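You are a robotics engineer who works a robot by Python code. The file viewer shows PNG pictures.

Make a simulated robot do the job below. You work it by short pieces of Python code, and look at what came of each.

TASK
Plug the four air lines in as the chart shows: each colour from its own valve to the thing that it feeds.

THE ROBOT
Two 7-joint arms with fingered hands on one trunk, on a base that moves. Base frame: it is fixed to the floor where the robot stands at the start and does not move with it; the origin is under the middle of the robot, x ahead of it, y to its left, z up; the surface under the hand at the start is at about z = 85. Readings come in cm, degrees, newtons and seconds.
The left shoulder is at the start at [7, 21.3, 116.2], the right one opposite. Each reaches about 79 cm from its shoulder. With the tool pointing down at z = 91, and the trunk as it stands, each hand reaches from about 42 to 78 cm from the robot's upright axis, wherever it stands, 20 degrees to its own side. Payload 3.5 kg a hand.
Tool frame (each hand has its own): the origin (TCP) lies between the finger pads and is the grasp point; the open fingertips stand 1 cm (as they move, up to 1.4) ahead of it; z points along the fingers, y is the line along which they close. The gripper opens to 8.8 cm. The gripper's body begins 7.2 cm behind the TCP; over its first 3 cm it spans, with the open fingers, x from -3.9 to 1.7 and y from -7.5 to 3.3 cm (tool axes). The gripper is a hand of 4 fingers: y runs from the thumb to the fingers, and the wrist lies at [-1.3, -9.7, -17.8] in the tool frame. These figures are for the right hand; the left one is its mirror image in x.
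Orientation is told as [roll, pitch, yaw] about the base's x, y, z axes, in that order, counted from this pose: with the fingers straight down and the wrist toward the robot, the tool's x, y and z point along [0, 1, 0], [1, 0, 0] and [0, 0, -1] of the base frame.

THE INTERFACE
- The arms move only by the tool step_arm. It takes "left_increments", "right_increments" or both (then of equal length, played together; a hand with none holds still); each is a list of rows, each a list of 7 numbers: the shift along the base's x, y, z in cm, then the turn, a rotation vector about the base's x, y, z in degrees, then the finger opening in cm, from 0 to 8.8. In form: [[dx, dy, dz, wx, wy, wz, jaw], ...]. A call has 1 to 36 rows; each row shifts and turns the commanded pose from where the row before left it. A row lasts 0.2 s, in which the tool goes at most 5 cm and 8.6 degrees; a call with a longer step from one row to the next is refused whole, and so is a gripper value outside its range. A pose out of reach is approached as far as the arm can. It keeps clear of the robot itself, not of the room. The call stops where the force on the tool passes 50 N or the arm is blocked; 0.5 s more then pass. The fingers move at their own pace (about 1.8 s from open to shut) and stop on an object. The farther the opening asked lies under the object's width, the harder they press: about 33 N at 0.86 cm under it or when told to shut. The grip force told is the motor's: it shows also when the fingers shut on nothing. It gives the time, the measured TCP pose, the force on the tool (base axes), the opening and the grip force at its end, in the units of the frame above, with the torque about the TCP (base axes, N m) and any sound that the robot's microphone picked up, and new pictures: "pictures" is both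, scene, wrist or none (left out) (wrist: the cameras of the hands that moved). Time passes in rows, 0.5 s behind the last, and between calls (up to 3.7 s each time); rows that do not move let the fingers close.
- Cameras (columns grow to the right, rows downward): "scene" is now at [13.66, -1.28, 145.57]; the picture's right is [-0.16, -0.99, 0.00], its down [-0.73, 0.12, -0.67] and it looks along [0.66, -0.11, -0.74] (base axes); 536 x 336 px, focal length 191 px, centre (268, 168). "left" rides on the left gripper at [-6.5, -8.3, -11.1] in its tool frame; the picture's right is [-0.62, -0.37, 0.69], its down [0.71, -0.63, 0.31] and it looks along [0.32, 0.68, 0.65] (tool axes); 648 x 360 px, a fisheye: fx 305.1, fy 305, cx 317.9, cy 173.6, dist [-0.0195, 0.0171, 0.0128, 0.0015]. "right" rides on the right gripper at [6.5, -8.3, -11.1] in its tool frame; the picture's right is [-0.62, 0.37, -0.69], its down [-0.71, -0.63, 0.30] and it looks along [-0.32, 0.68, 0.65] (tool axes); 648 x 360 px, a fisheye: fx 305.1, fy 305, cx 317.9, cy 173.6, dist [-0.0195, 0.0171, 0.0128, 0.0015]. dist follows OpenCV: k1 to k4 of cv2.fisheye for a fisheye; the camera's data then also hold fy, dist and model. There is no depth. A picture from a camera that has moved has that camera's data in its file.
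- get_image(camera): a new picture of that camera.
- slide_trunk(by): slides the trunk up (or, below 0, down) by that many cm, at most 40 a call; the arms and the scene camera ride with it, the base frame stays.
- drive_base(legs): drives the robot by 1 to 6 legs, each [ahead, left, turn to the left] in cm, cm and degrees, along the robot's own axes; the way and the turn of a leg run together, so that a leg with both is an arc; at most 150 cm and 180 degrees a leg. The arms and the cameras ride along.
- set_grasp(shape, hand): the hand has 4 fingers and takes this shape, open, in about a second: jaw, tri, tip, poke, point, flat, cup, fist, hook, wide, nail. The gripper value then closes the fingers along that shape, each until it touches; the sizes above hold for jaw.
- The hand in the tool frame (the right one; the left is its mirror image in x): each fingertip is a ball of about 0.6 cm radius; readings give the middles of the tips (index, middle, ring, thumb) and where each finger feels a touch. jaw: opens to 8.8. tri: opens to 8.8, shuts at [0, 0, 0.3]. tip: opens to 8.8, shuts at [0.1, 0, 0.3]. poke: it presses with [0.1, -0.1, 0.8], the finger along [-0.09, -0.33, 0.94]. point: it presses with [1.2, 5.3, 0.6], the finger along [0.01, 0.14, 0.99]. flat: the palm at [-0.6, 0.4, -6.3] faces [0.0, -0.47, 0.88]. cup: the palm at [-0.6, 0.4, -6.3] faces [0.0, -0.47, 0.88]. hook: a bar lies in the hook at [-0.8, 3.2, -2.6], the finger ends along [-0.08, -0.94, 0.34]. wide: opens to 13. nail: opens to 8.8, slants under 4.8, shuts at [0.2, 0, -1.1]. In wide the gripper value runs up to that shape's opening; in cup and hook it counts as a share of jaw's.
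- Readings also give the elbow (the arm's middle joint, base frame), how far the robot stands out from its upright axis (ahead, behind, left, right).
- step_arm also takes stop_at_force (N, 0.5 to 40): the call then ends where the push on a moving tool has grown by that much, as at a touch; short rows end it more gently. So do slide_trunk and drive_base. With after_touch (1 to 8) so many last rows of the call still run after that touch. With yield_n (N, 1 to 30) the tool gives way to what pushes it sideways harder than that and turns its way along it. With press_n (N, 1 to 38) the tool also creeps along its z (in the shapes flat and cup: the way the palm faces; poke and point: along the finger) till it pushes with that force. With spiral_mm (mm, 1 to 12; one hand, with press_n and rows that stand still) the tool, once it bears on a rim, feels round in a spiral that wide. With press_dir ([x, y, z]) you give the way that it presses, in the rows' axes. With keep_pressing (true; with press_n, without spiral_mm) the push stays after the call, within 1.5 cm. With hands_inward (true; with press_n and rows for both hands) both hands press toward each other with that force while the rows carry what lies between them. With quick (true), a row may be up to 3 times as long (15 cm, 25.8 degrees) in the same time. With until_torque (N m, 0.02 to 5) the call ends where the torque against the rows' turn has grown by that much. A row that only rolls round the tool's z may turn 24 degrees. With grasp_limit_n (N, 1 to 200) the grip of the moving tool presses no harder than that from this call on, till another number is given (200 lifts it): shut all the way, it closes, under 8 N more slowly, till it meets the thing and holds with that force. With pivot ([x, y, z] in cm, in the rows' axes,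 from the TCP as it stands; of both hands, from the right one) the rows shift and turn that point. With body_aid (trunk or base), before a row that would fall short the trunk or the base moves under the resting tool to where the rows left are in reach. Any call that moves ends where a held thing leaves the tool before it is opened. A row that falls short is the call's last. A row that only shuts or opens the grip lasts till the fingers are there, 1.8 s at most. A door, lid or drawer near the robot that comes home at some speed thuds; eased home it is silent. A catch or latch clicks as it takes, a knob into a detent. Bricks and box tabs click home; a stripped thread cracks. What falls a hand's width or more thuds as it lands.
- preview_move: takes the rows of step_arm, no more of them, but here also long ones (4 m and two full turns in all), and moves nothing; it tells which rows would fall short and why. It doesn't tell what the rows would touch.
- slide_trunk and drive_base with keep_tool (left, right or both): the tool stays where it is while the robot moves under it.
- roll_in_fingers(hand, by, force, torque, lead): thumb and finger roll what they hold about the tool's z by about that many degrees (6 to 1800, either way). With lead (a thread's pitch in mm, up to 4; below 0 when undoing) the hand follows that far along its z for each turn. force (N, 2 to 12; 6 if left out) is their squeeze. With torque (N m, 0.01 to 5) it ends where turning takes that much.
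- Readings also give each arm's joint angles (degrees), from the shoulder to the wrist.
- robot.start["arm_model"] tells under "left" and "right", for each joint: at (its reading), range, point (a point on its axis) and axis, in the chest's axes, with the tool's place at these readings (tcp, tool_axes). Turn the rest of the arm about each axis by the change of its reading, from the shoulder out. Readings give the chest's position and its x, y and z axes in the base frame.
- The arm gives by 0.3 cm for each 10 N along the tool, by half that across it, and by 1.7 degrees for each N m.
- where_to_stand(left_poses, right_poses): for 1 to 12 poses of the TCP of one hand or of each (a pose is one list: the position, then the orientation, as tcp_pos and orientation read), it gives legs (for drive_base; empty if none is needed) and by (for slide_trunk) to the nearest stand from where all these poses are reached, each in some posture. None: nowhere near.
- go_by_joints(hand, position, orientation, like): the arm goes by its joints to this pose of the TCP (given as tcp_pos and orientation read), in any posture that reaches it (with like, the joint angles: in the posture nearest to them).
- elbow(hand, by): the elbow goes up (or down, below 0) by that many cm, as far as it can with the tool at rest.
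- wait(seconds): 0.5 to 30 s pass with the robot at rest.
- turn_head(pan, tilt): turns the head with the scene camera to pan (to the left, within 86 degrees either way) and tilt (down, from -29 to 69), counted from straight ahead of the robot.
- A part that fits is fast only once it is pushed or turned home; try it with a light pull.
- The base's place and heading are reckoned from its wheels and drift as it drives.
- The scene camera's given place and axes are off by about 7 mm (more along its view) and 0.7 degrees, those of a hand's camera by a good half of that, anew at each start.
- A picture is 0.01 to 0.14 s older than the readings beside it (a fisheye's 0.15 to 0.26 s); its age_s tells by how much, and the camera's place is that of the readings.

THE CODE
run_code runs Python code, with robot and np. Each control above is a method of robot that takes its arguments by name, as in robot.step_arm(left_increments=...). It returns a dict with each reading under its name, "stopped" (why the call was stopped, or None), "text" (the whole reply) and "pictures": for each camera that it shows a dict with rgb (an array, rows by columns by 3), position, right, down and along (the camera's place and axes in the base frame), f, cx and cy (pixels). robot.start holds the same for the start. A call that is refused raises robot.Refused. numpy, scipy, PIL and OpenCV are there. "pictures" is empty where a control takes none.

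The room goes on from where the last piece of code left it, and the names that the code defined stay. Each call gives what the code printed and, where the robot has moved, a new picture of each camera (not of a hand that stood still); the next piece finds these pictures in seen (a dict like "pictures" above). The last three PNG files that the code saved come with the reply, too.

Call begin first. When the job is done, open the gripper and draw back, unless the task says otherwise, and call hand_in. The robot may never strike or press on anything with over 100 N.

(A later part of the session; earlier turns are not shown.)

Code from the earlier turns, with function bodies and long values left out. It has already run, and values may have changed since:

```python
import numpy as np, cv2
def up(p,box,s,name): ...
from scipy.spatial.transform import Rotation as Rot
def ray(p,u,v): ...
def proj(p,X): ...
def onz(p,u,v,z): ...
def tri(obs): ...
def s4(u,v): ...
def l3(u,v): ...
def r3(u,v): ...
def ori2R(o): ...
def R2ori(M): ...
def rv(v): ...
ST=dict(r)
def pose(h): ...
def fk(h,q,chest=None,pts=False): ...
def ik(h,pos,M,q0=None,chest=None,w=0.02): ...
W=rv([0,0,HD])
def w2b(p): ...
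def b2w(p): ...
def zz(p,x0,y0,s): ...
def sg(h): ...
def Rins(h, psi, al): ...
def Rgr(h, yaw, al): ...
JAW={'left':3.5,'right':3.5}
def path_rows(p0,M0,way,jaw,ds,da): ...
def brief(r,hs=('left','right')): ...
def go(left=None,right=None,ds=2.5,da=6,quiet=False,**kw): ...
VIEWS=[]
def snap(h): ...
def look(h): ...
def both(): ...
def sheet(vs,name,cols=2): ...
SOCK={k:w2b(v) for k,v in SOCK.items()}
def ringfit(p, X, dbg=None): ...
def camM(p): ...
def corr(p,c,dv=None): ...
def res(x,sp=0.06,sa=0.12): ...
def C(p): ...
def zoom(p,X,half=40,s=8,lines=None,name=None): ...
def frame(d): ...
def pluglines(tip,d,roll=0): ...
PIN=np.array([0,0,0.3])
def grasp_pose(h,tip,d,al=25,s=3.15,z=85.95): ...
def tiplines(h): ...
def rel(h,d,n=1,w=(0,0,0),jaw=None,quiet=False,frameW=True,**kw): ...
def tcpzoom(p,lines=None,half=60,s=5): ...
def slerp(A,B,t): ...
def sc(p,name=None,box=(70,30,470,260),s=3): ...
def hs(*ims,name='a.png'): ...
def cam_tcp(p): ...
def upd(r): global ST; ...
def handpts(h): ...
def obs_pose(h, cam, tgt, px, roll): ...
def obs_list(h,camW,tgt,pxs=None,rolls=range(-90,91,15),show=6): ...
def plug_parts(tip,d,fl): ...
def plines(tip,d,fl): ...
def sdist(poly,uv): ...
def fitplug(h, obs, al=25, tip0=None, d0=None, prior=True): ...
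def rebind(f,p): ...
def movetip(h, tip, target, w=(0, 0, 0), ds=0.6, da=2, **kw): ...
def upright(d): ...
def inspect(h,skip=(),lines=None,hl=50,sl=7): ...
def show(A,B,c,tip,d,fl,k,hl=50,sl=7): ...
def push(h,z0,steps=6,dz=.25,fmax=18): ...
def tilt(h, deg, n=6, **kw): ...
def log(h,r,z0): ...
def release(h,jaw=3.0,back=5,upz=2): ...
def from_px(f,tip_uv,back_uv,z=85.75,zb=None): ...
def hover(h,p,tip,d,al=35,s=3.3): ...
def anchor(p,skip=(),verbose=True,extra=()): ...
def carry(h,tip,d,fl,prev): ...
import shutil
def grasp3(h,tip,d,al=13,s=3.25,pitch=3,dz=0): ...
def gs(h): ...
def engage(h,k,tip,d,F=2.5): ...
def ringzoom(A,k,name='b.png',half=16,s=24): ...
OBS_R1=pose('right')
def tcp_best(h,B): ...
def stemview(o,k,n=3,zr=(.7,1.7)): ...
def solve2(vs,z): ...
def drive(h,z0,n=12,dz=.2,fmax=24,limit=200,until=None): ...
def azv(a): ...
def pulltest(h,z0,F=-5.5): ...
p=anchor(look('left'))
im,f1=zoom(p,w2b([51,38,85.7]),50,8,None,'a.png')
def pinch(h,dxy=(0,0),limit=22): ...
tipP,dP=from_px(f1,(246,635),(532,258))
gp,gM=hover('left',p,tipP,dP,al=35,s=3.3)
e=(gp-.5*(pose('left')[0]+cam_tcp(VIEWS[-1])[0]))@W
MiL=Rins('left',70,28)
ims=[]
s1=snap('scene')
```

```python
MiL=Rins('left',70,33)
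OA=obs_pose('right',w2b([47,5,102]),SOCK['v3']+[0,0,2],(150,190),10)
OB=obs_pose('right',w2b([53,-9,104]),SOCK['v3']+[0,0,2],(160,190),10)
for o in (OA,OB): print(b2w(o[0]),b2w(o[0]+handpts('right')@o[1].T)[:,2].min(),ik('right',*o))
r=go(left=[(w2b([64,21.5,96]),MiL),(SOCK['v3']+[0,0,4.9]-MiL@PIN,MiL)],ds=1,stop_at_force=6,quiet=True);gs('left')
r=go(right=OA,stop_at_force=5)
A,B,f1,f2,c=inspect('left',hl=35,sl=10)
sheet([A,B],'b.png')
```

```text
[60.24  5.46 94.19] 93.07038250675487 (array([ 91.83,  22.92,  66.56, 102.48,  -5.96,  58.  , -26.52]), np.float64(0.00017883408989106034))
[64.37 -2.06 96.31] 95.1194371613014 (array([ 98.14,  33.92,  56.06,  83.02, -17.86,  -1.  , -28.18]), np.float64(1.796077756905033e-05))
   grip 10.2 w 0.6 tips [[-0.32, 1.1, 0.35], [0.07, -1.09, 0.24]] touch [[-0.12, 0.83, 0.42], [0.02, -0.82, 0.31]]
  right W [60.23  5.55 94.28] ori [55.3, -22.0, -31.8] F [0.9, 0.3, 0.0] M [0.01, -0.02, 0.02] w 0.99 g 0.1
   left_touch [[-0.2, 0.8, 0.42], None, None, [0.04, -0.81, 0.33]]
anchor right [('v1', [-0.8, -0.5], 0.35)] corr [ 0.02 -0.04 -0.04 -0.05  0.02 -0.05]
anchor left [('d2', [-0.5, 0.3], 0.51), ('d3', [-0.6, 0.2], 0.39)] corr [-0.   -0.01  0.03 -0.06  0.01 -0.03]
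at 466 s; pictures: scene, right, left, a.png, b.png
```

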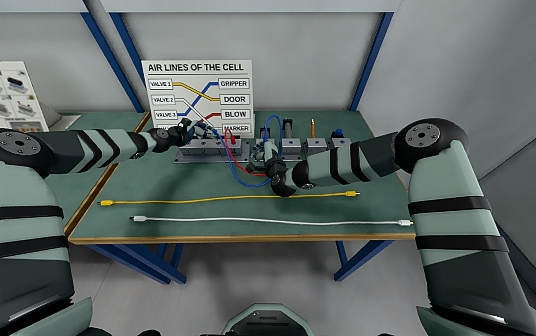

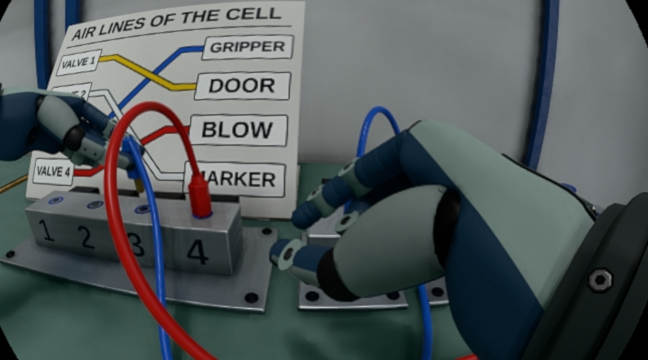

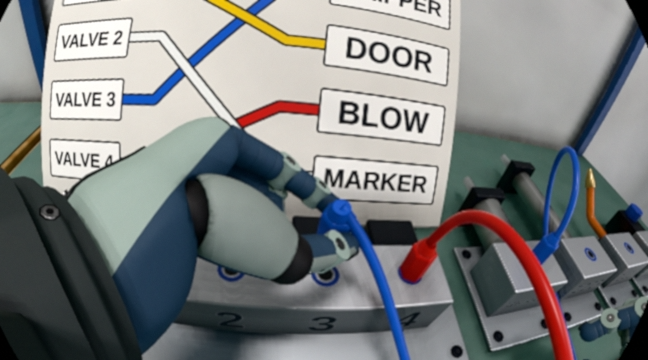

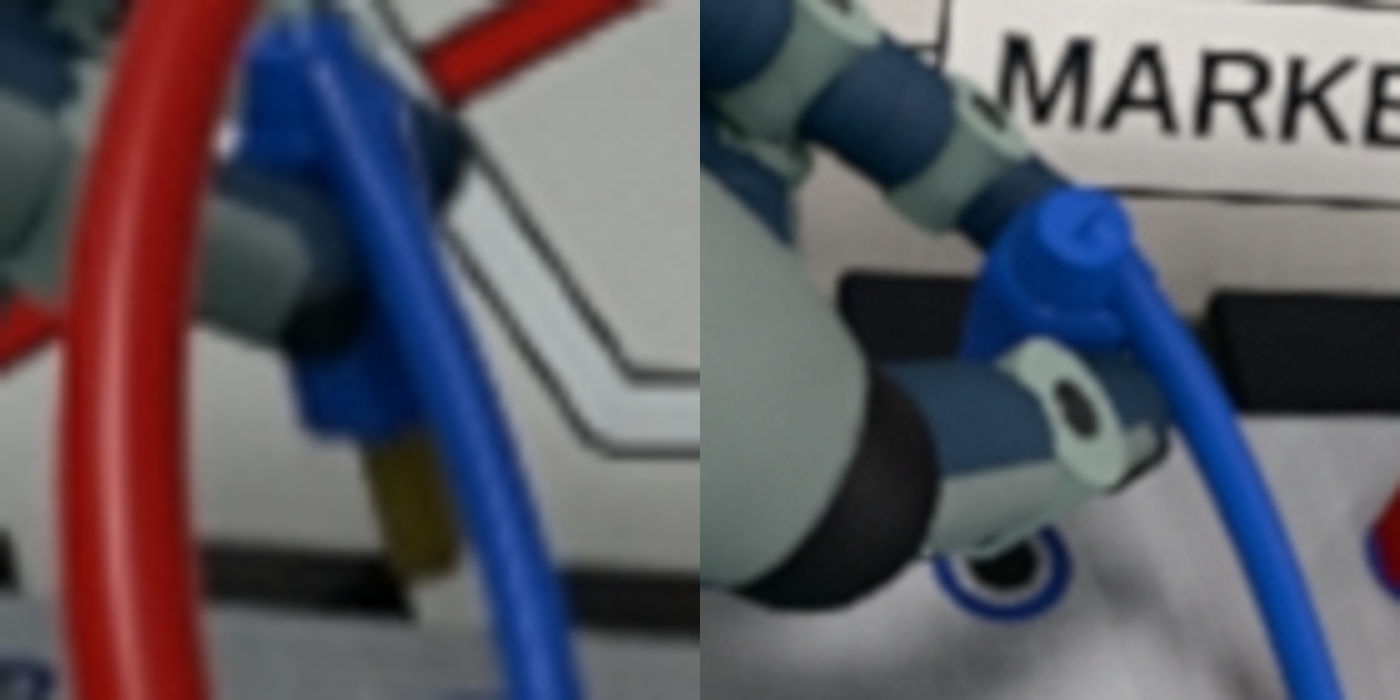

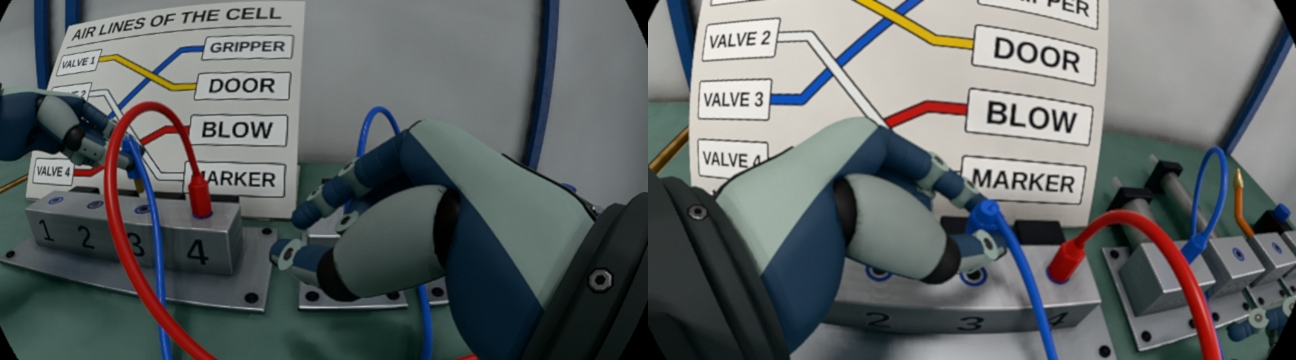

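```python
B=anchor(VIEWS[-1],extra=[('v3',f2(303,567))]);f2=rebind(f2,B)
tip,d,fl=fitplug('left',[(f1,'tip',420,565),(f1,'hex',292,380),(f1,'hex',303,428),(f1,'hex',240,150),(f1,'hex',400,100),(f1,'stem',378,510),(f1,'stem',458,520),(f1,'col',292,42),
   (f2,'col',385,228),(f2,'hex',266,340),(f2,'hex',280,275),(f2,'hex',310,222),(f2,'cone',431,225),(f2,'cone',380,187)],al=36)
show(A,B,c,tip,d,fl,'v3',35,10);shutil.copy('a.png','b.png')
r=movetip('left',tip,SOCK['v3']+[0,0,.6],upright(d),stop_at_force=4);gs('left')
upd(robot.wait(seconds=.5))
va=stemview('right','v3',zr=(.8,1.6))
r=go(right=[(w2b([59,0,96]),OA[1]),OB],stop_at_force=5,quiet=True);print(r['stopped']);upd(robot.wait(seconds=.5))
vb=stemview('right','v3',zr=(.8,1.6))
e,s_=solve2([va,vb],.6);hs(va['im'],vb['im']);gs('left')
```

```text
anchor left [('d2', [-0.5, 0.3], 0.51), ('d3', [-0.6, 0.2], 0.39), ('v3', [-1.1, 1.9], 1.0)] corr [ 0.08 -0.08  0.07  0.03 -0.02 -0.17]
tip W [69.33 19.95 91.62] dir W [ 0.12 -0.03 -0.99] tilt 7.1 | tool tip [2.62 0.41 2.2 ] dir [0.8  0.11 0.59] sd [0.08 0.05 0.05 0.02 0.01]
  res [ 1.2 -0.6 -0.2 -0.4  0.9  0.9  0.4 -1.3  1.2 -3.8 -0.5 -1.2 -0.2 -0.5  0.3 -0.3 -2.1 -0.3 -0.2 -0.   1.8]
tip-socket W [0.21 0.24 1.65]
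  left W [68.9  19.81 94.03] ori [-53.2, 6.2, 10.6] F [0.4, 0.9, 0.7] M [0.04, -0.01, -0.04] w 0.6 g 9.4
   left_touch [[-0.19, 0.82, 0.4], None, None, [-0.01, -0.83, 0.3]]
   grip 9.4 w 0.6 tips [[-0.32, 1.1, 0.35], [0.07, -1.09, 0.24]] touch [[-0.19, 0.82, 0.4], [-0.01, -0.83, 0.3]]
 view az 35 el 24 ring 0.133 1.55 stem at z=0.8 -0.063 lean -8.0
None
 view az 62 el 23 ring nan nan stem at z=0.8 nan lean 6.8
tip offset W [nan nan] top leans W (deg) [20.9 24.4]
   grip 10.4 w 0.6 tips [[-0.32, 1.1, 0.35], [0.07, -1.09, 0.24]] touch [[-0.2, 0.81, 0.41], [0.06, -0.8, 0.3]]
at 474 s; pictures: scene, right, left, b.png, a.png
```

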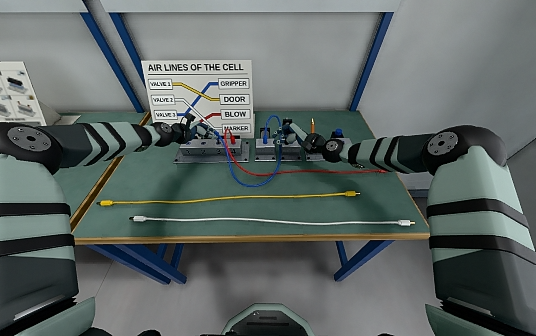

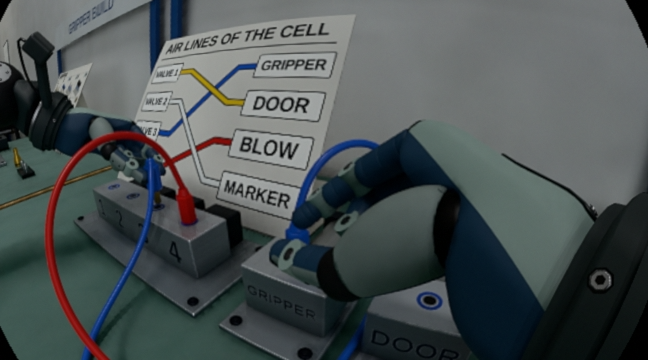

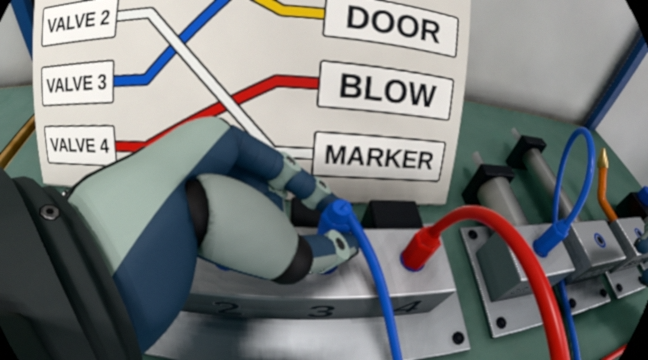

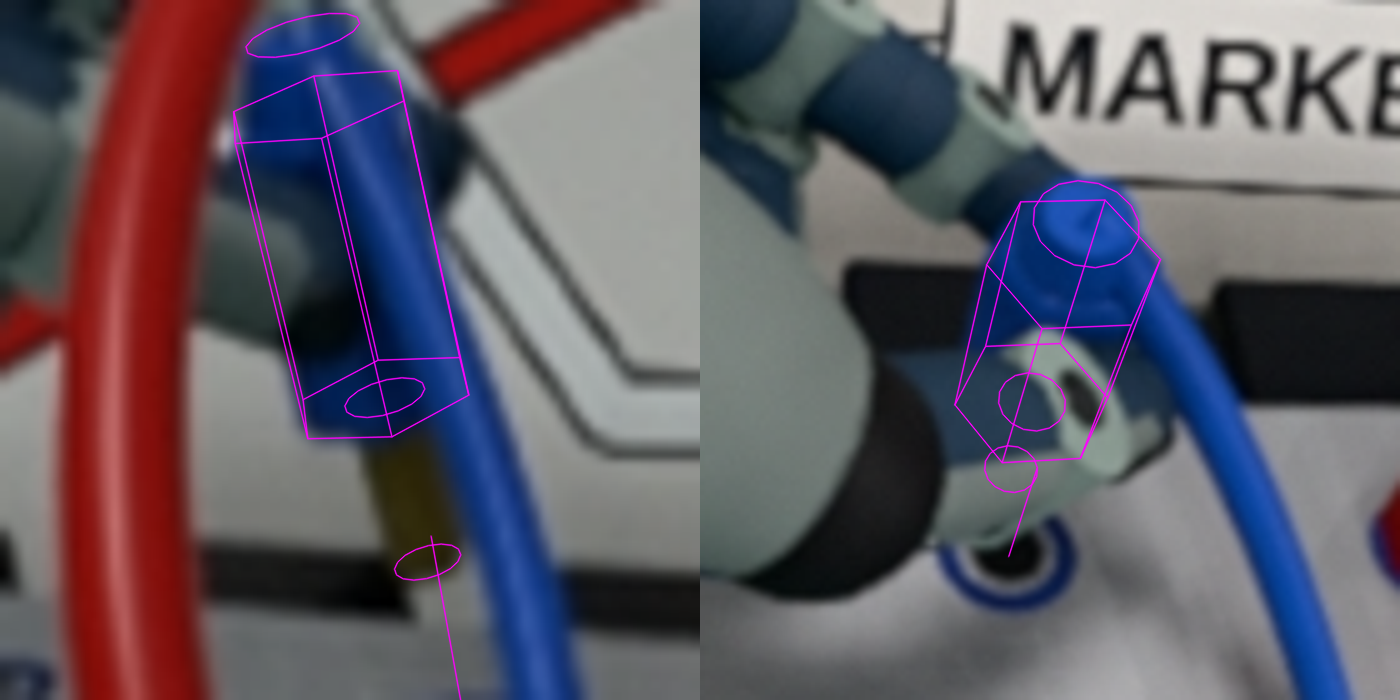

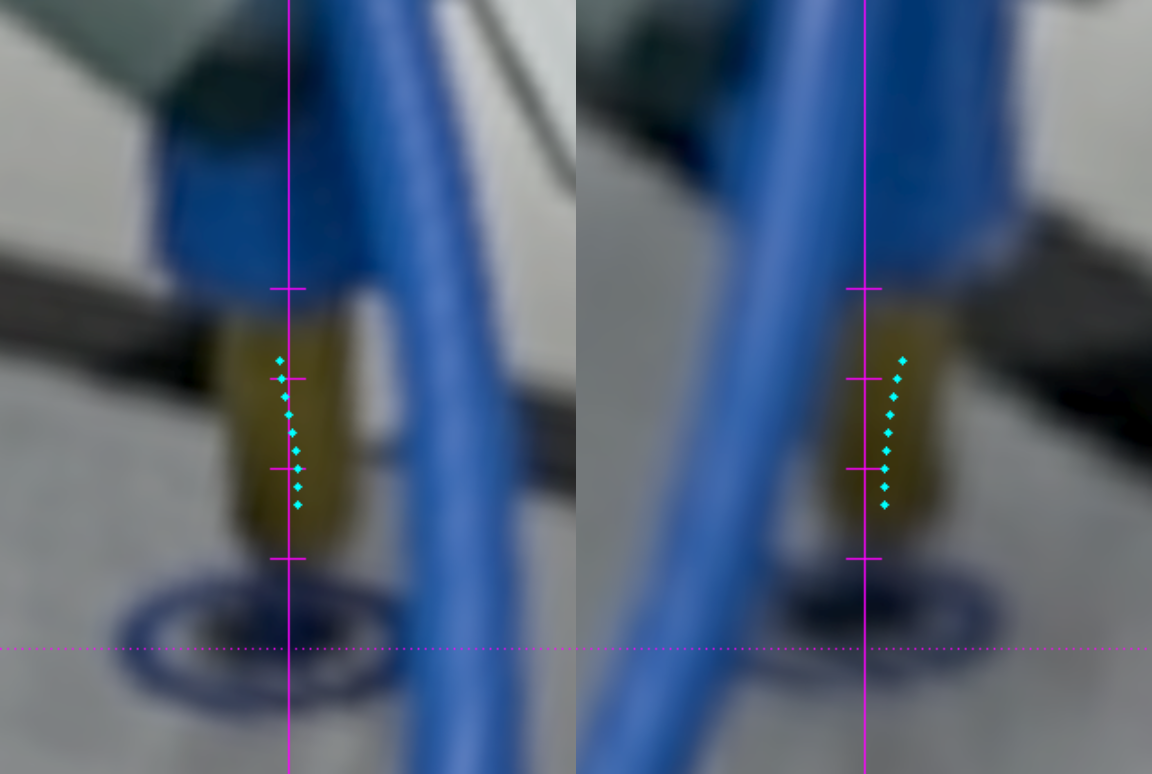

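```python
def man(*a):
    U=np.array([v['u'][:2] for v,_,_ in a]); e=np.linalg.lstsq(U,[(s_-r_)/180 for _,r_,s_ in a],rcond=None)[0]; e=np.r_[e,0]@W; print('offset W',e[:2]); return e
e=man((va,270,293),(vb,846,884))
r=rel('left',[-e[0],-e[1],-.3],2,quiet=True);upd(robot.wait(seconds=1))
vb=stemview('right','v3',zr=(.6,1.2))
r=go(right=[(w2b([59,0,96]),OA[1]),OA],stop_at_force=5,quiet=True);print(r['stopped']);upd(robot.wait(seconds=.5))
va=stemview('right','v3',zr=(.6,1.2))
hs(va['im'],vb['im']);gs('left')
```

```text
offset W [0.25 0.02]
 view az 62 el 23 ring nan nan stem at z=0.6 nan lean 6.3
None
 view az 35 el 24 ring 0.042 1.66 stem at z=0.6 -0.038 lean -2.2
   grip 9.5 w 0.6 tips [[-0.32, 1.1, 0.35], [0.07, -1.09, 0.24]] touch [[-0.21, 0.77, 0.41], [0.03, -0.78, 0.34]]
at 481 s; pictures: scene, right, a.png
```

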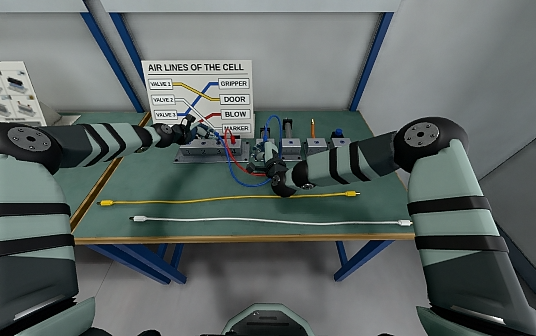

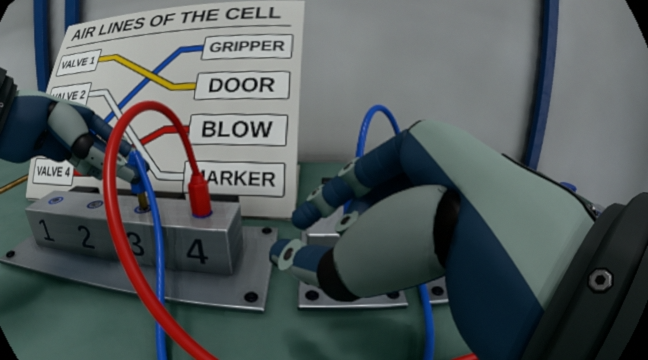

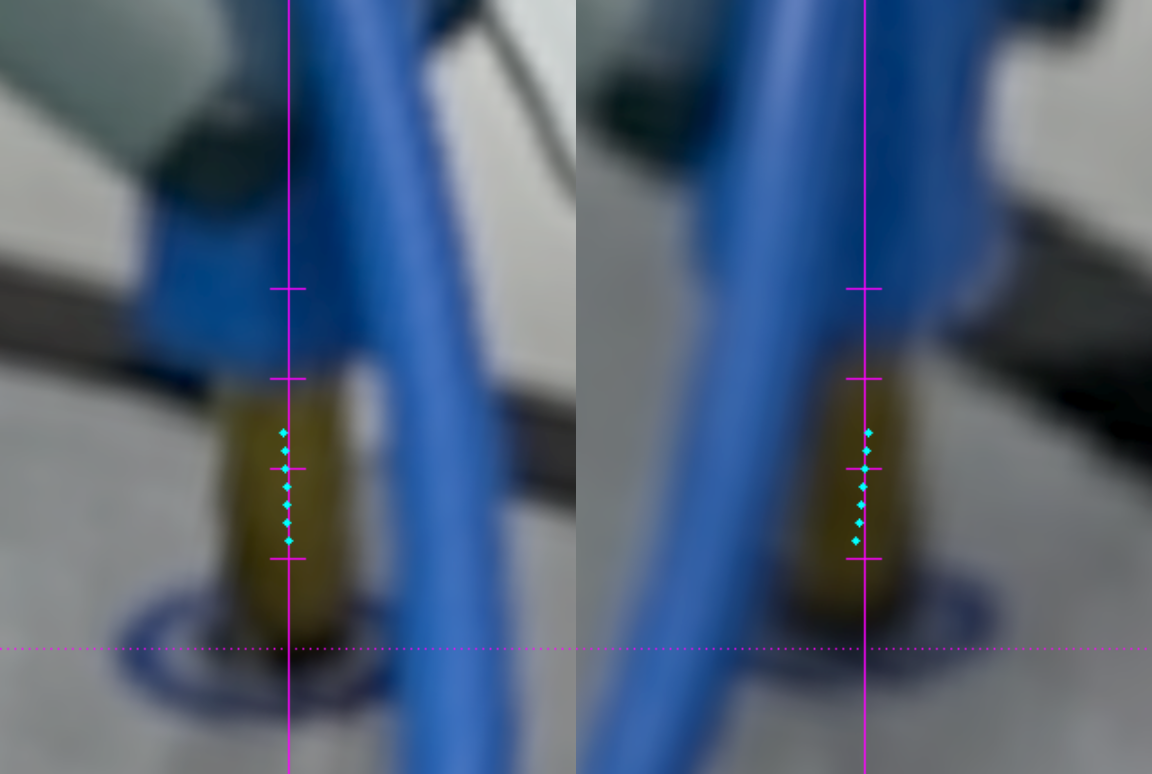

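```python
e=man((va,272,290),(vb,845,852))
r=rel('left',[-e[0]*.8,-e[1]*.9,0],1,quiet=True)
z0=pose('left')[0][2]-.25
r=rel('left',[0,0,-1.2],12,quiet=True,stop_at_force=3);log('left',r,z0)
upd(robot.wait(seconds=.5));log('left',ST,z0)
va=stemview('right','v3',n=1,zr=(.4,.8));hs(va['im'])
```

```text
offset W [-0.03 -0.15]
W [68.85 19.8  93.12] depth 0.51 F [2.7 0.3 4.4] M [-0.01 -0.05 -0.04] g 16.1  [-0.13, 0.94, 0.39] [0.35, -1.05, 0.24] [] stopped in row 11 (left hand): the force on the tool changed by as much as was asked; the commanded pose now lies on the row's line, as far along as the tool got
W [68.85 19.83 93.12] depth 0.51 F [ 1.7 -0.   4.1] M [-0.04 -0.02  0.02] g 21.8  [-0.19, 0.74, 0.46] [0.35, -1.05, 0.24] [] 
 view az 35 el 24 ring -0.136 1.33 stem at z=0.4 -0.055 lean 28.0
at 485 s; pictures: scene, left, a.png
```

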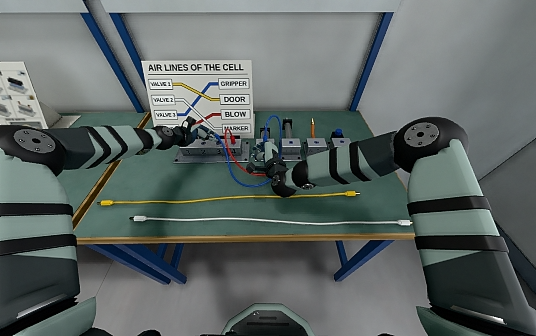

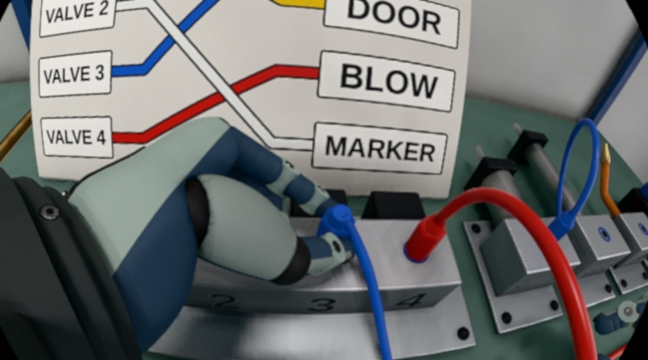

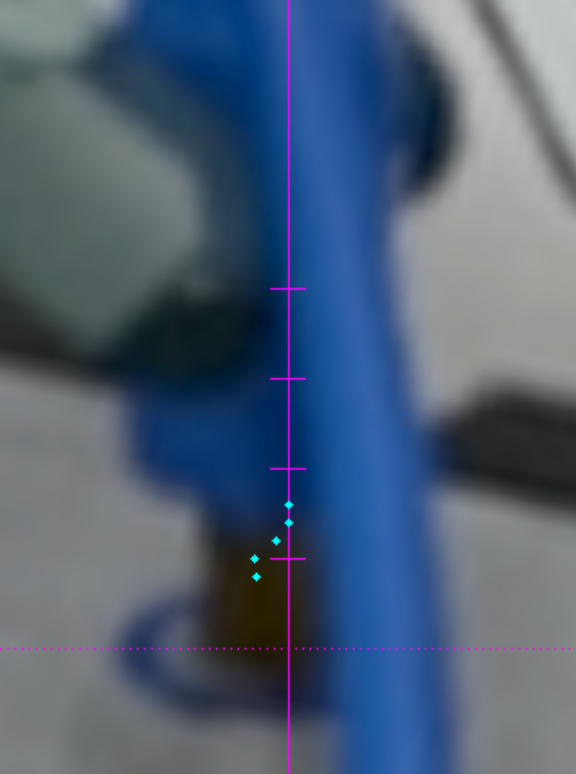

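```python
r=rel('left',[.08,0,-.1],1,quiet=True);log('left',r,z0)
r=drive('left',z0,n=2,dz=.2,limit=20)
def square(h,psi,al=28,n=8):
    t,M=pose(h); w=Rot.from_matrix(Rins(h,psi,al)@M.T).as_rotvec(degrees=True)
    f=ST[h+'_fingertips']; pv=M@((np.array(f[0])+np.array(f[3]))/2)
    return rel(h,[0,0,0],n,w,frameW=False,pivot=[float(x) for x in pv],quiet=True)
r=square('left',70);log('left',r,z0);gs('left')
va=stemview('right','v3',n=1,zr=(.4,.8));hs(va['im'])
```

```text
W [68.93 19.77 93.12] depth 0.51 F [ 0.2 -1.2  4.3] M [-0.02  0.01 -0.05] g 21.4  [-0.19, 0.74, 0.46] [0.45, -1.21, 0.29] [] 
W [68.93 19.75 93.08] depth 0.55 F [ 0.7 -0.1  6.6] M [-0.05 -0.02 -0.01] g 20.6  [-0.19, 0.74, 0.46] [0.45, -1.21, 0.29] [] 
W [68.94 19.82 92.84] depth 0.79 F [ 1.  -0.1  4.9] M [-0.05 -0.03 -0.01] g 20.0  [-0.05, 0.79, 0.4] [0.45, -1.21, 0.29] [] 
W [68.97 19.79 92.55] depth 1.08 F [ 0.9 -0.4  3.5] M [0.01 0.02 0.  ] g 20.3  [-0.05, 0.79, 0.4] [0.25, -1.19, 0.22] [] 
   grip 20.3 w 0.18 tips [[-0.05, 0.79, 0.4], [0.25, -1.19, 0.22]] touch [[-0.03, 0.62, 0.36], [0.26, -0.91, 0.34]]
 view az 35 el 24 ring -0.145 1.28 stem at z=0.4 0.145 lean 0.0
at 489 s; pictures: scene, left, a.png
```

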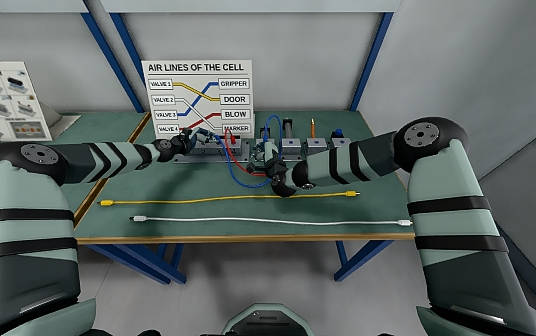

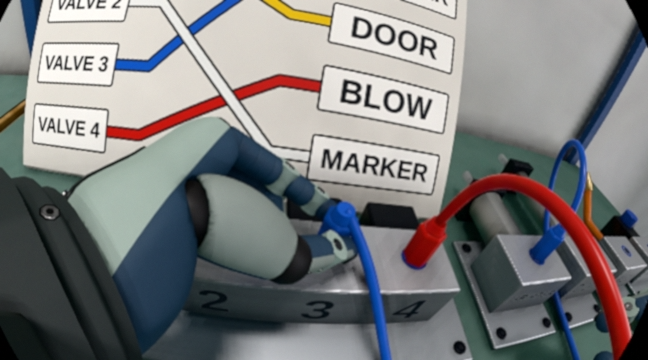

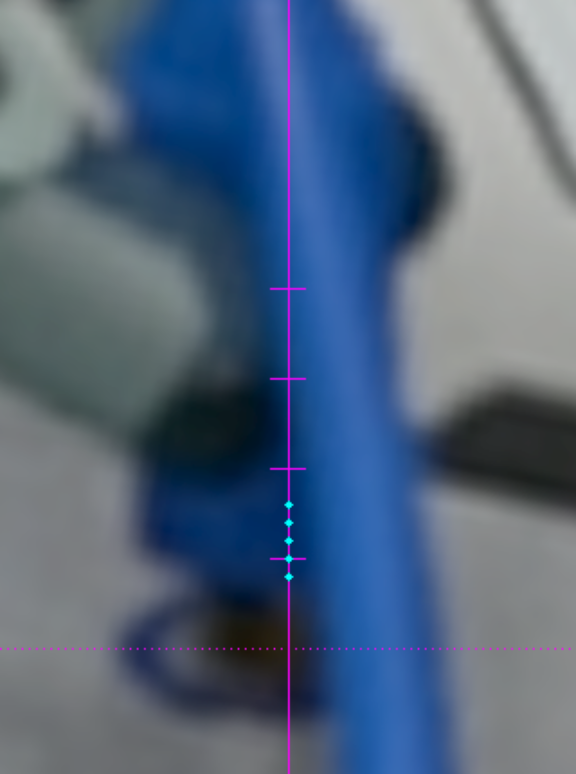

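```python
def drive(h,z0,n=12,dz=.2,fmax=24,limit=200,until=None):
    F=np.array(ST[h+'_force'])@W
    for i in range(n):
        c_=np.clip(np.where(np.abs(F[:2])>.8,F[:2],0)*.035,-.1,.1)
        r=rel(h,[c_[0],c_[1],-dz],1,quiet=True,grasp_limit_n=limit);log(h,r,z0)
        F=np.array(r[h+'_force'])@W; f=r[h+'_fingertips']
        if r.get('heard') or F[2]>fmax or r['stopped']: break
        if abs(f[0][0]-f[3][0])>1.0: print('sheared');break
        if until and z0-r[h+'_tcp_pos'][2]>until: break
    return r
r=drive('left',z0,n=2,dz=.25,limit=26)
if not r.get('heard'): r=drive('left',z0,n=7,dz=.2,limit=200)
gs('left')
va=stemview('right','v3',n=1,zr=(.4,.8));hs(va['im'])
```

```text
W [68.95 19.77 92.5 ] depth 1.13 F [0.6 1.  5.5] M [-0.06  0.05  0.01] g 25.7  [-0.1, 0.86, 0.44] [0.2, -1.13, 0.33] [] 
W [68.78 19.95 92.51] depth 1.12 F [1.3 1.9 9.2] M [-0.03  0.01 -0.05] g 26.2  [-0.1, 0.86, 0.44] [0.2, -1.13, 0.33] [] 
W [68.88 19.93 92.27] depth 1.36 F [-1.8  1.4  9.5] M [ 0.03 -0.04  0.01] g 33.0  [-0.08, 1.04, 0.49] [-0.01, -0.84, 0.14] [] 
W [68.82 19.88 92.22] depth 1.41 F [-1.1  0.7  9.1] M [ 0.01 -0.08 -0.01] g 32.6  [-0.06, 1.23, 0.48] [0.03, -0.76, 0.18] [] 
W [68.83 19.91 92.17] depth 1.46 F [ 0.1  0.3 12. ] M [-0.02 -0.08  0.  ] g 32.5  [-0.06, 1.23, 0.48] [-0.1, -0.82, 0.13] [] 
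W [68.8  19.94 92.14] depth 1.49 F [-0.8  0.5 14.8] M [-0.01 -0.12 -0.02] g 32.8  [-0.06, 1.23, 0.48] [-0.1, -0.82, 0.13] [] 
W [68.86 19.98 92.  ] depth 1.63 F [-1.7 -0.3 16.9] M [-0.02 -0.11 -0.04] g 32.8  [-0.06, 1.23, 0.48] [-0.2, -0.83, 0.23] [] 
W [68.81 20.04 91.93] depth 1.7 F [-1.9  1.2 17.3] M [ 0.01 -0.15 -0.02] g 32.9  [-0.06, 1.23, 0.48] [-0.3, -0.7, 0.24] [] 
W [68.78 19.89 91.82] depth 1.81 F [-1.9  1.5 19.4] M [ 0.02 -0.18 -0.03] g 33.1  [0.01, 1.26, 0.51] [-0.39, -0.7, 0.14] [] 
   grip 33.1 w 0.18 tips [[0.01, 1.26, 0.51], [-0.39, -0.7, 0.14]] touch [[-0.09, 1.1, 0.51], [-0.37, -0.38, 0.25]]
 view az 35 el 24 ring 0.0 1.39 stem at z=0.4 -0.0 lean 0.0
at 493 s; pictures: scene, left, a.png
```

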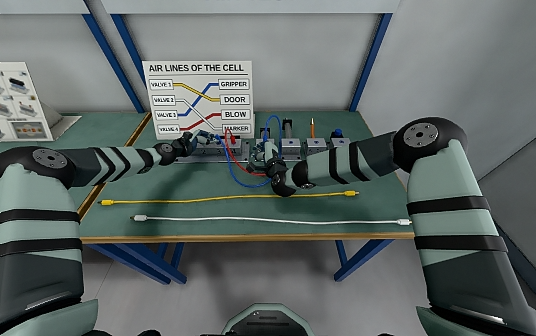

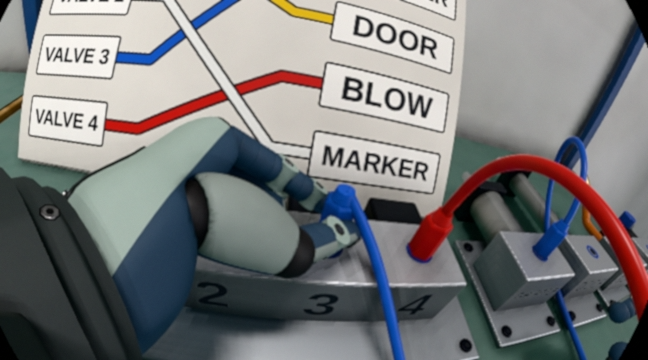

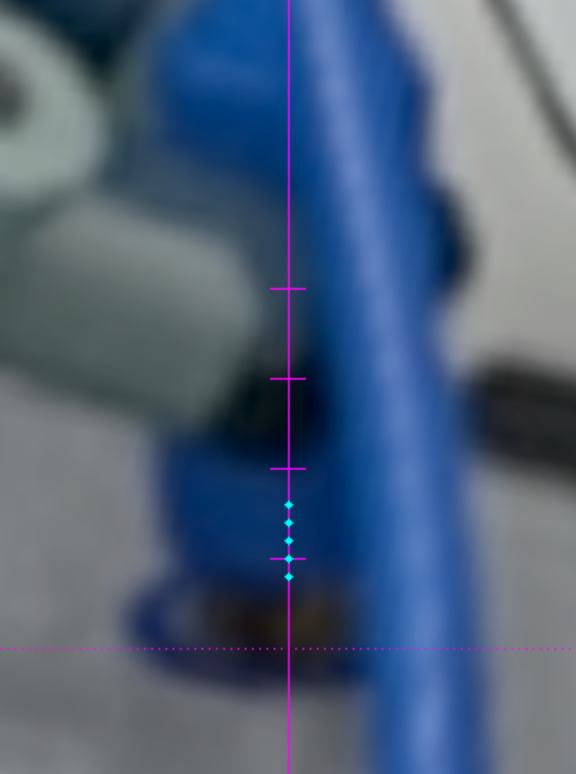

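```python
for i in range(4):
    r=rel('left',[-.08,.07,0],1,quiet=True);log('left',r,z0)
    F=np.array(r['left_force'])@W
    if r.get('heard') or F[0]-F[1]>1.5: break
va=stemview('right','v3',n=1,zr=(.4,.8));hs(va['im']);gs('left')
```

```text
W [68.68 19.87 91.67] depth 1.96 F [-2.  -0.4 17.9] M [-0.03 -0.19 -0.08] g 33.0  [-0.11, 1.38, 0.51] [-0.32, -0.64, 0.18] [] 
W [68.63 19.86 91.66] depth 1.97 F [-1.3 -0.1 17.8] M [ 0.04 -0.21 -0.05] g 32.9  [-0.11, 1.38, 0.51] [-0.57, -0.62, 0.03] [] 
W [68.66 19.9  91.66] depth 1.97 F [-0.3 -2.2 16.5] M [-0.   -0.15 -0.04] g 33.5  [-0.11, 1.38, 0.51] [-0.51, -0.56, 0.12] [] 
 view az 35 el 24 ring -0.001 1.36 stem at z=0.4 0.001 lean 0.0
   grip 33.5 w 0.18 tips [[-0.11, 1.38, 0.51], [-0.51, -0.56, 0.12]] touch [[-0.11, 1.13, 0.5], [-0.55, -0.33, 0.18]]
at 495 s; pictures: scene, a.png
```

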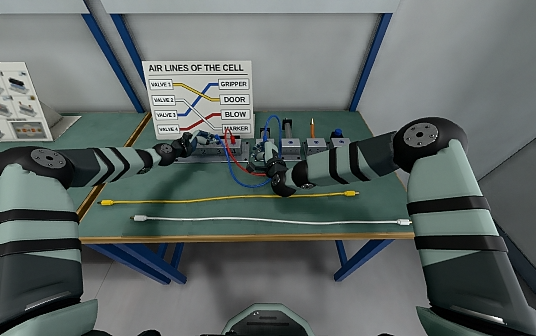

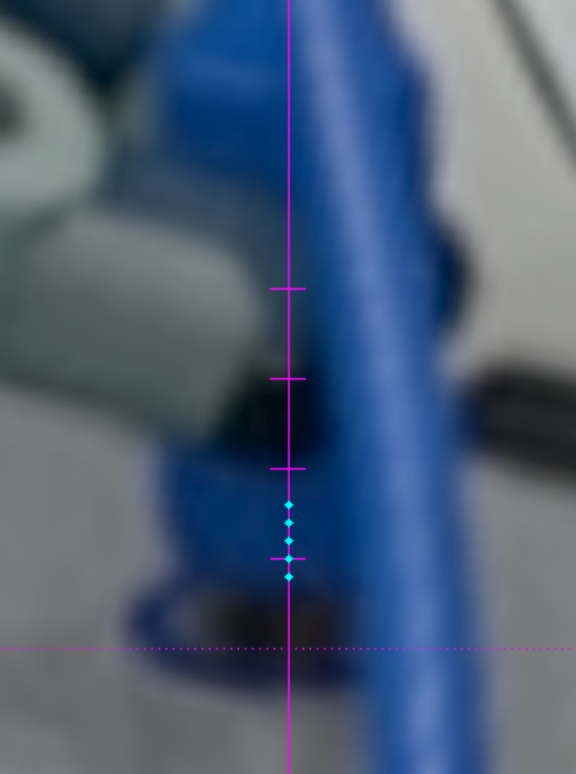

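```python
for i in range(5):
    F=np.array(ST['left_force'])@W
    r=rel('left',[-.11,np.clip(F[1]*.03,-.06,.06),-.03],1,quiet=True);log('left',r,z0)
    F=np.array(r['left_force'])@W
    if r.get('heard') or F[0]>3.5: break
va=stemview('right','v3',n=1,zr=(.4,.8));hs(va['im']);gs('left')
```

```text
W [68.45 19.89 91.67] depth 1.96 F [ 0.7 -1.1 17.3] M [ 0.03 -0.24 -0.07] g 33.1  [-0.12, 1.52, 0.49] [-0.61, -0.47, 0.1] [] 
W [68.51 19.89 91.64] depth 1.99 F [ 3.  -2.5 17.3] M [ 0.07 -0.27 -0.01] g 33.1  [-0.1, 1.64, 0.51] [-0.61, -0.47, 0.1] [] 
W [68.27 19.79 91.57] depth 2.06 F [ 3.4 -2.  16. ] M [ 0.06 -0.32  0.  ] g 32.8  [-0.1, 1.78, 0.45] [-0.52, -0.27, 0.09] [] 
W [68.21 19.9  91.55] depth 2.08 F [ 4.2 -1.9 16.9] M [ 0.08 -0.29 -0.01] g 33.1  [-0.13, 1.73, 0.63] [-0.52, -0.22, -0.03] [] 
 view az 35 el 24 ring -0.163 1.31 stem at z=0.4 0.163 lean 0.0
   grip 33.1 w 0.24 tips [[-0.13, 1.73, 0.63], [-0.52, -0.22, -0.03]] touch [[-0.08, 1.43, 0.47], [-0.51, 0.02, -0.03]]
at 497 s; pictures: scene, left, a.png
```

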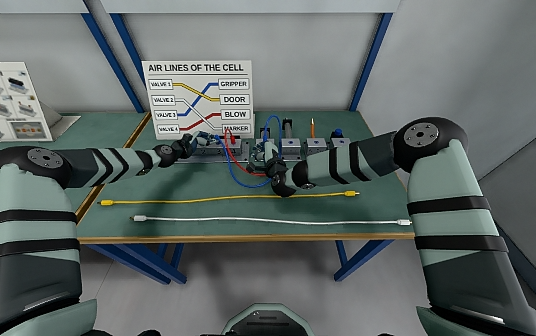

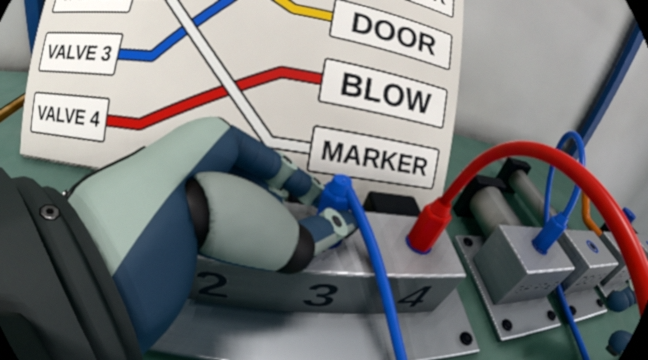

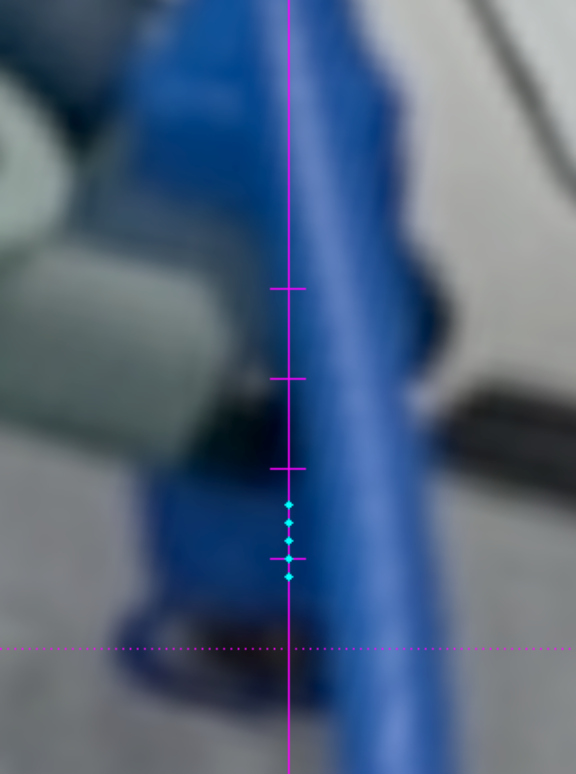

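```python
def mhole(h,k):
    F=np.array(ST[h+'_force'])@W; M=np.array(ST[h+'_moment'])@W; r_=((np.array(ST[h+'_tcp_pos'])-SOCK[k]+[0,0,.5])@W)/100
    return M+np.cross(r_,F)
def drive2(h,k,z0,n=8,dz=.15,fmax=26,limit=200,gain=1.0):
    for i in range(n):
        m=mhole(h,k); c_=np.clip(np.array([m[1],-m[0]])*gain,-.12,.12)
        r=rel(h,[c_[0],c_[1],-dz],1,quiet=True,grasp_limit_n=limit);log(h,r,z0);print('      Mhole',mhole(h,k)[:2].round(2))
        F=np.array(r[h+'_force'])@W; f=r[h+'_fingertips']
        if r.get('heard') or F[2]>fmax or r['stopped']: break
        if abs(f[0][0]-f[3][0])>1.0: print('sheared');break
    return r
r=drive2('left','v3',z0,n=3,dz=.03)
if not r.get('heard'): r=drive2('left','v3',z0,n=4,dz=.15)
va=stemview('right','v3',n=1,zr=(.4,.8));hs(va['im']);gs('left')
```

```text
W [68.2  19.76 91.51] depth 2.12 F [ 2.9 -1.5 16.1] M [ 0.06 -0.32  0.  ] g 32.8  [-0.06, 1.81, 0.6] [-0.48, -0.14, 0.03] [] 
      Mhole [ 0.1  -0.12]
W [68.06 19.65 91.25] depth 2.38 F [ 3.2 -1.  12.8] M [ 0.15 -0.28 -0.04] g 32.9  [-0.1, 1.97, 0.68] [-0.52, 0.0, -0.09] [[3.03, 1.48, -2.83]] 
      Mhole [ 0.16 -0.09]
W [67.94 19.78 91.36] depth 2.27 F [ 5.1  0.2 12.7] M [ 0.22 -0.25 -0.1 ] g 33.1  [-0.02, 2.01, 0.59] [-0.49, 0.13, -0.07] [[2.95, 1.44, -2.85]] 
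      Mhole [0.23 0.  ]
W [67.92 19.75 91.34] depth 2.29 F [ 5.9  0.9 14.8] M [ 0.31 -0.26 -0.09] g 32.9  [-0.02, 2.01, 0.59] [-0.49, 0.13, -0.07] [[2.95, 1.53, -2.73]] 
      Mhole [0.3  0.03]
W [67.93 19.73 91.33] depth 2.3 F [ 4.3  2.2 17.9] M [ 0.35 -0.26 -0.03] g 33.2  [-0.02, 2.01, 0.59] [-0.49, 0.13, -0.07] [[2.85, 1.53, -2.75]] 
      Mhole [0.31 0.04]
W [67.96 19.62 91.32] depth 2.31 F [ 4.2  3.6 18.7] M [ 0.42 -0.27 -0.06] g 32.9  [-0.02, 2.01, 0.59] [-0.49, 0.13, -0.07] [[2.92, 1.58, -2.83]] 
      Mhole [0.33 0.02]
W [67.97 19.6  91.3 ] depth 2.33 F [ 2.7  4.9 22.2] M [ 0.49 -0.28 -0.03] g 33.2  [-0.02, 2.01, 0.59] [-0.49, 0.13, -0.07] [[2.89, 1.39, -2.76]] 
      Mhole [0.38 0.02]
 view az 35 el 24 ring 0.011 0.76 stem at z=0.4 -0.011 lean 0.0
   grip 33.2 w 0.31 tips [[-0.02, 2.01, 0.59], [-0.49, 0.13, -0.07]] touch [[0.04, 1.79, 0.3], [2.89, 1.39, -2.76], [-0.45, 0.41, 0.05]]
at 500 s; pictures: scene, left, a.png
```

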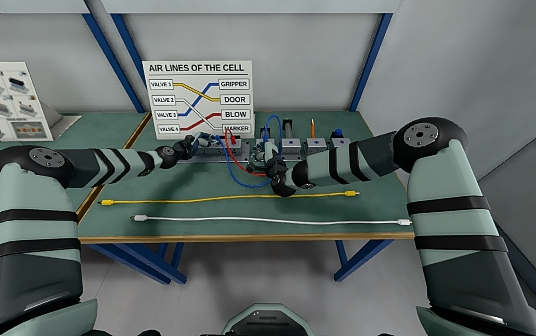

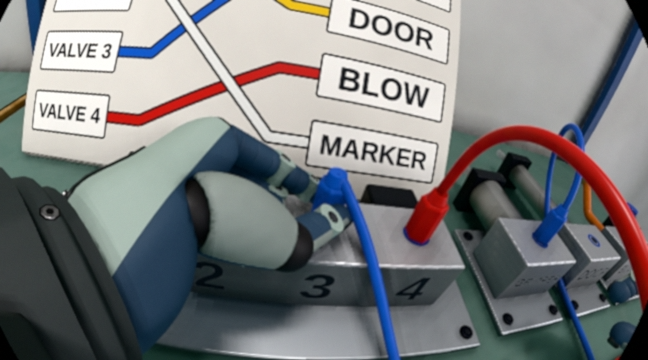

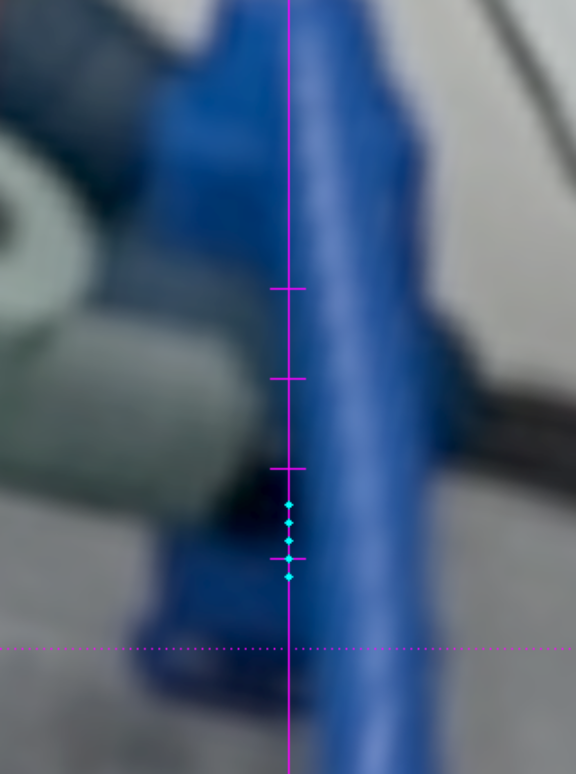

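```python
for i in range(3):
    r=rel('left',[.15,.12,.35],1,quiet=True,grasp_limit_n=[24,16,8][i]);log('left',r,z0)
r=rel('left',[.2,0,0],2,quiet=True,grasp_limit_n=4);log('left',r,z0)
r=rel('left',[0,0,0],3,quiet=True,jaw=2.1);log('left',r,z0);gs('left')
Mp=Rins('left',70,30)
def goto_pinch(h,k,Mp,zp,off=(0,0)):
    for it in range(2):
        tgt=SOCK[k]+W@[off[0],off[1],zp]-Mp@[0,-.1,.25]
        r=go(**{h:(tgt,Mp)},ds=.5,da=3,stop_at_force=6,quiet=True);upd(robot.wait(seconds=.5))
        print('pinch offset',(pose(h)[0]+Mp@[0,-.1,.25]-SOCK[k])@W,ST[h+'_force'],r['stopped'])
        if np.linalg.norm(pose(h)[0]-tgt)<.2: break
goto_pinch('left','v3',Mp,2.25)
A,B,f1,f2,c=inspect('left',skip=('v3',),hl=35,sl=10);gs('left')
va=stemview('right','v3',n=1,zr=(.4,.8));hs(va['im'],name='b.png')
```

```text
W [68.18 19.5  91.17] depth 2.46 F [-1.6  4.5 18.4] M [ 0.41 -0.23  0.03] g 25.7  [-0.02, 2.01, 0.59] [-0.51, -0.06, -0.1] [[2.88, 1.42, -2.84]] 
W [68.25 19.56 91.34] depth 2.29 F [ 2.9  3.8 13.3] M [ 0.15 -0.15  0.07] g 17.4 snap [-0.03, 1.71, 0.62] [-0.39, -0.26, 0.09] [[2.87, 1.39, -2.81]] 
W [68.44 19.87 91.32] depth 2.31 F [2.5 3.5 9. ] M [ 0.05 -0.06  0.01] g 8.9  [0.04, 1.6, 0.51] [-0.39, -0.54, 0.12] [[3.0, 1.42, -2.83]] 
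W [68.59 19.73 91.22] depth 2.41 F [1.8 2.8 9.9] M [0.21 0.01 0.09] g 4.2  [-0.14, 1.42, 0.59] [-0.2, -0.76, 0.16] [[2.96, 1.38, -2.79]] 
W [68.68 19.92 91.49] depth 2.14 F [-1.   1.2  1.8] M [ 0.11 -0.01  0.04] g 0.2  [-0.05, 1.7, 0.27] [0.08, -1.81, 0.24] [[3.15, 2.2, -2.61]] 
   grip 0.2 w 2.42 tips [[-0.05, 1.7, 0.27], [0.08, -1.81, 0.24]] touch [[3.15, 2.2, -2.61]]
pinch offset [-0.25 -0.23  1.36] [-0.7, -0.1, -0.6] None
pinch offset [ 0.06 -0.14  2.18] [-0.4, -0.1, -0.7] None
anchor right [('v1', [0.3, -0.8], 0.35)] corr [-0.03  0.02 -0.04 -0.04  0.03  0.05]
anchor left [('d3', [-0.7, 0.6], 0.32)] corr [-0.   -0.01  0.05 -0.09  0.01 -0.  ]
   grip 0.0 w 2.2 tips [[-0.05, 1.58, 0.26], [0.03, -1.68, 0.27]] touch []
 view az 35 el 24 ring -0.008 0.74 stem at z=0.4 0.008 lean 0.0
at 509 s; pictures: scene, left, a.png, b.png
```

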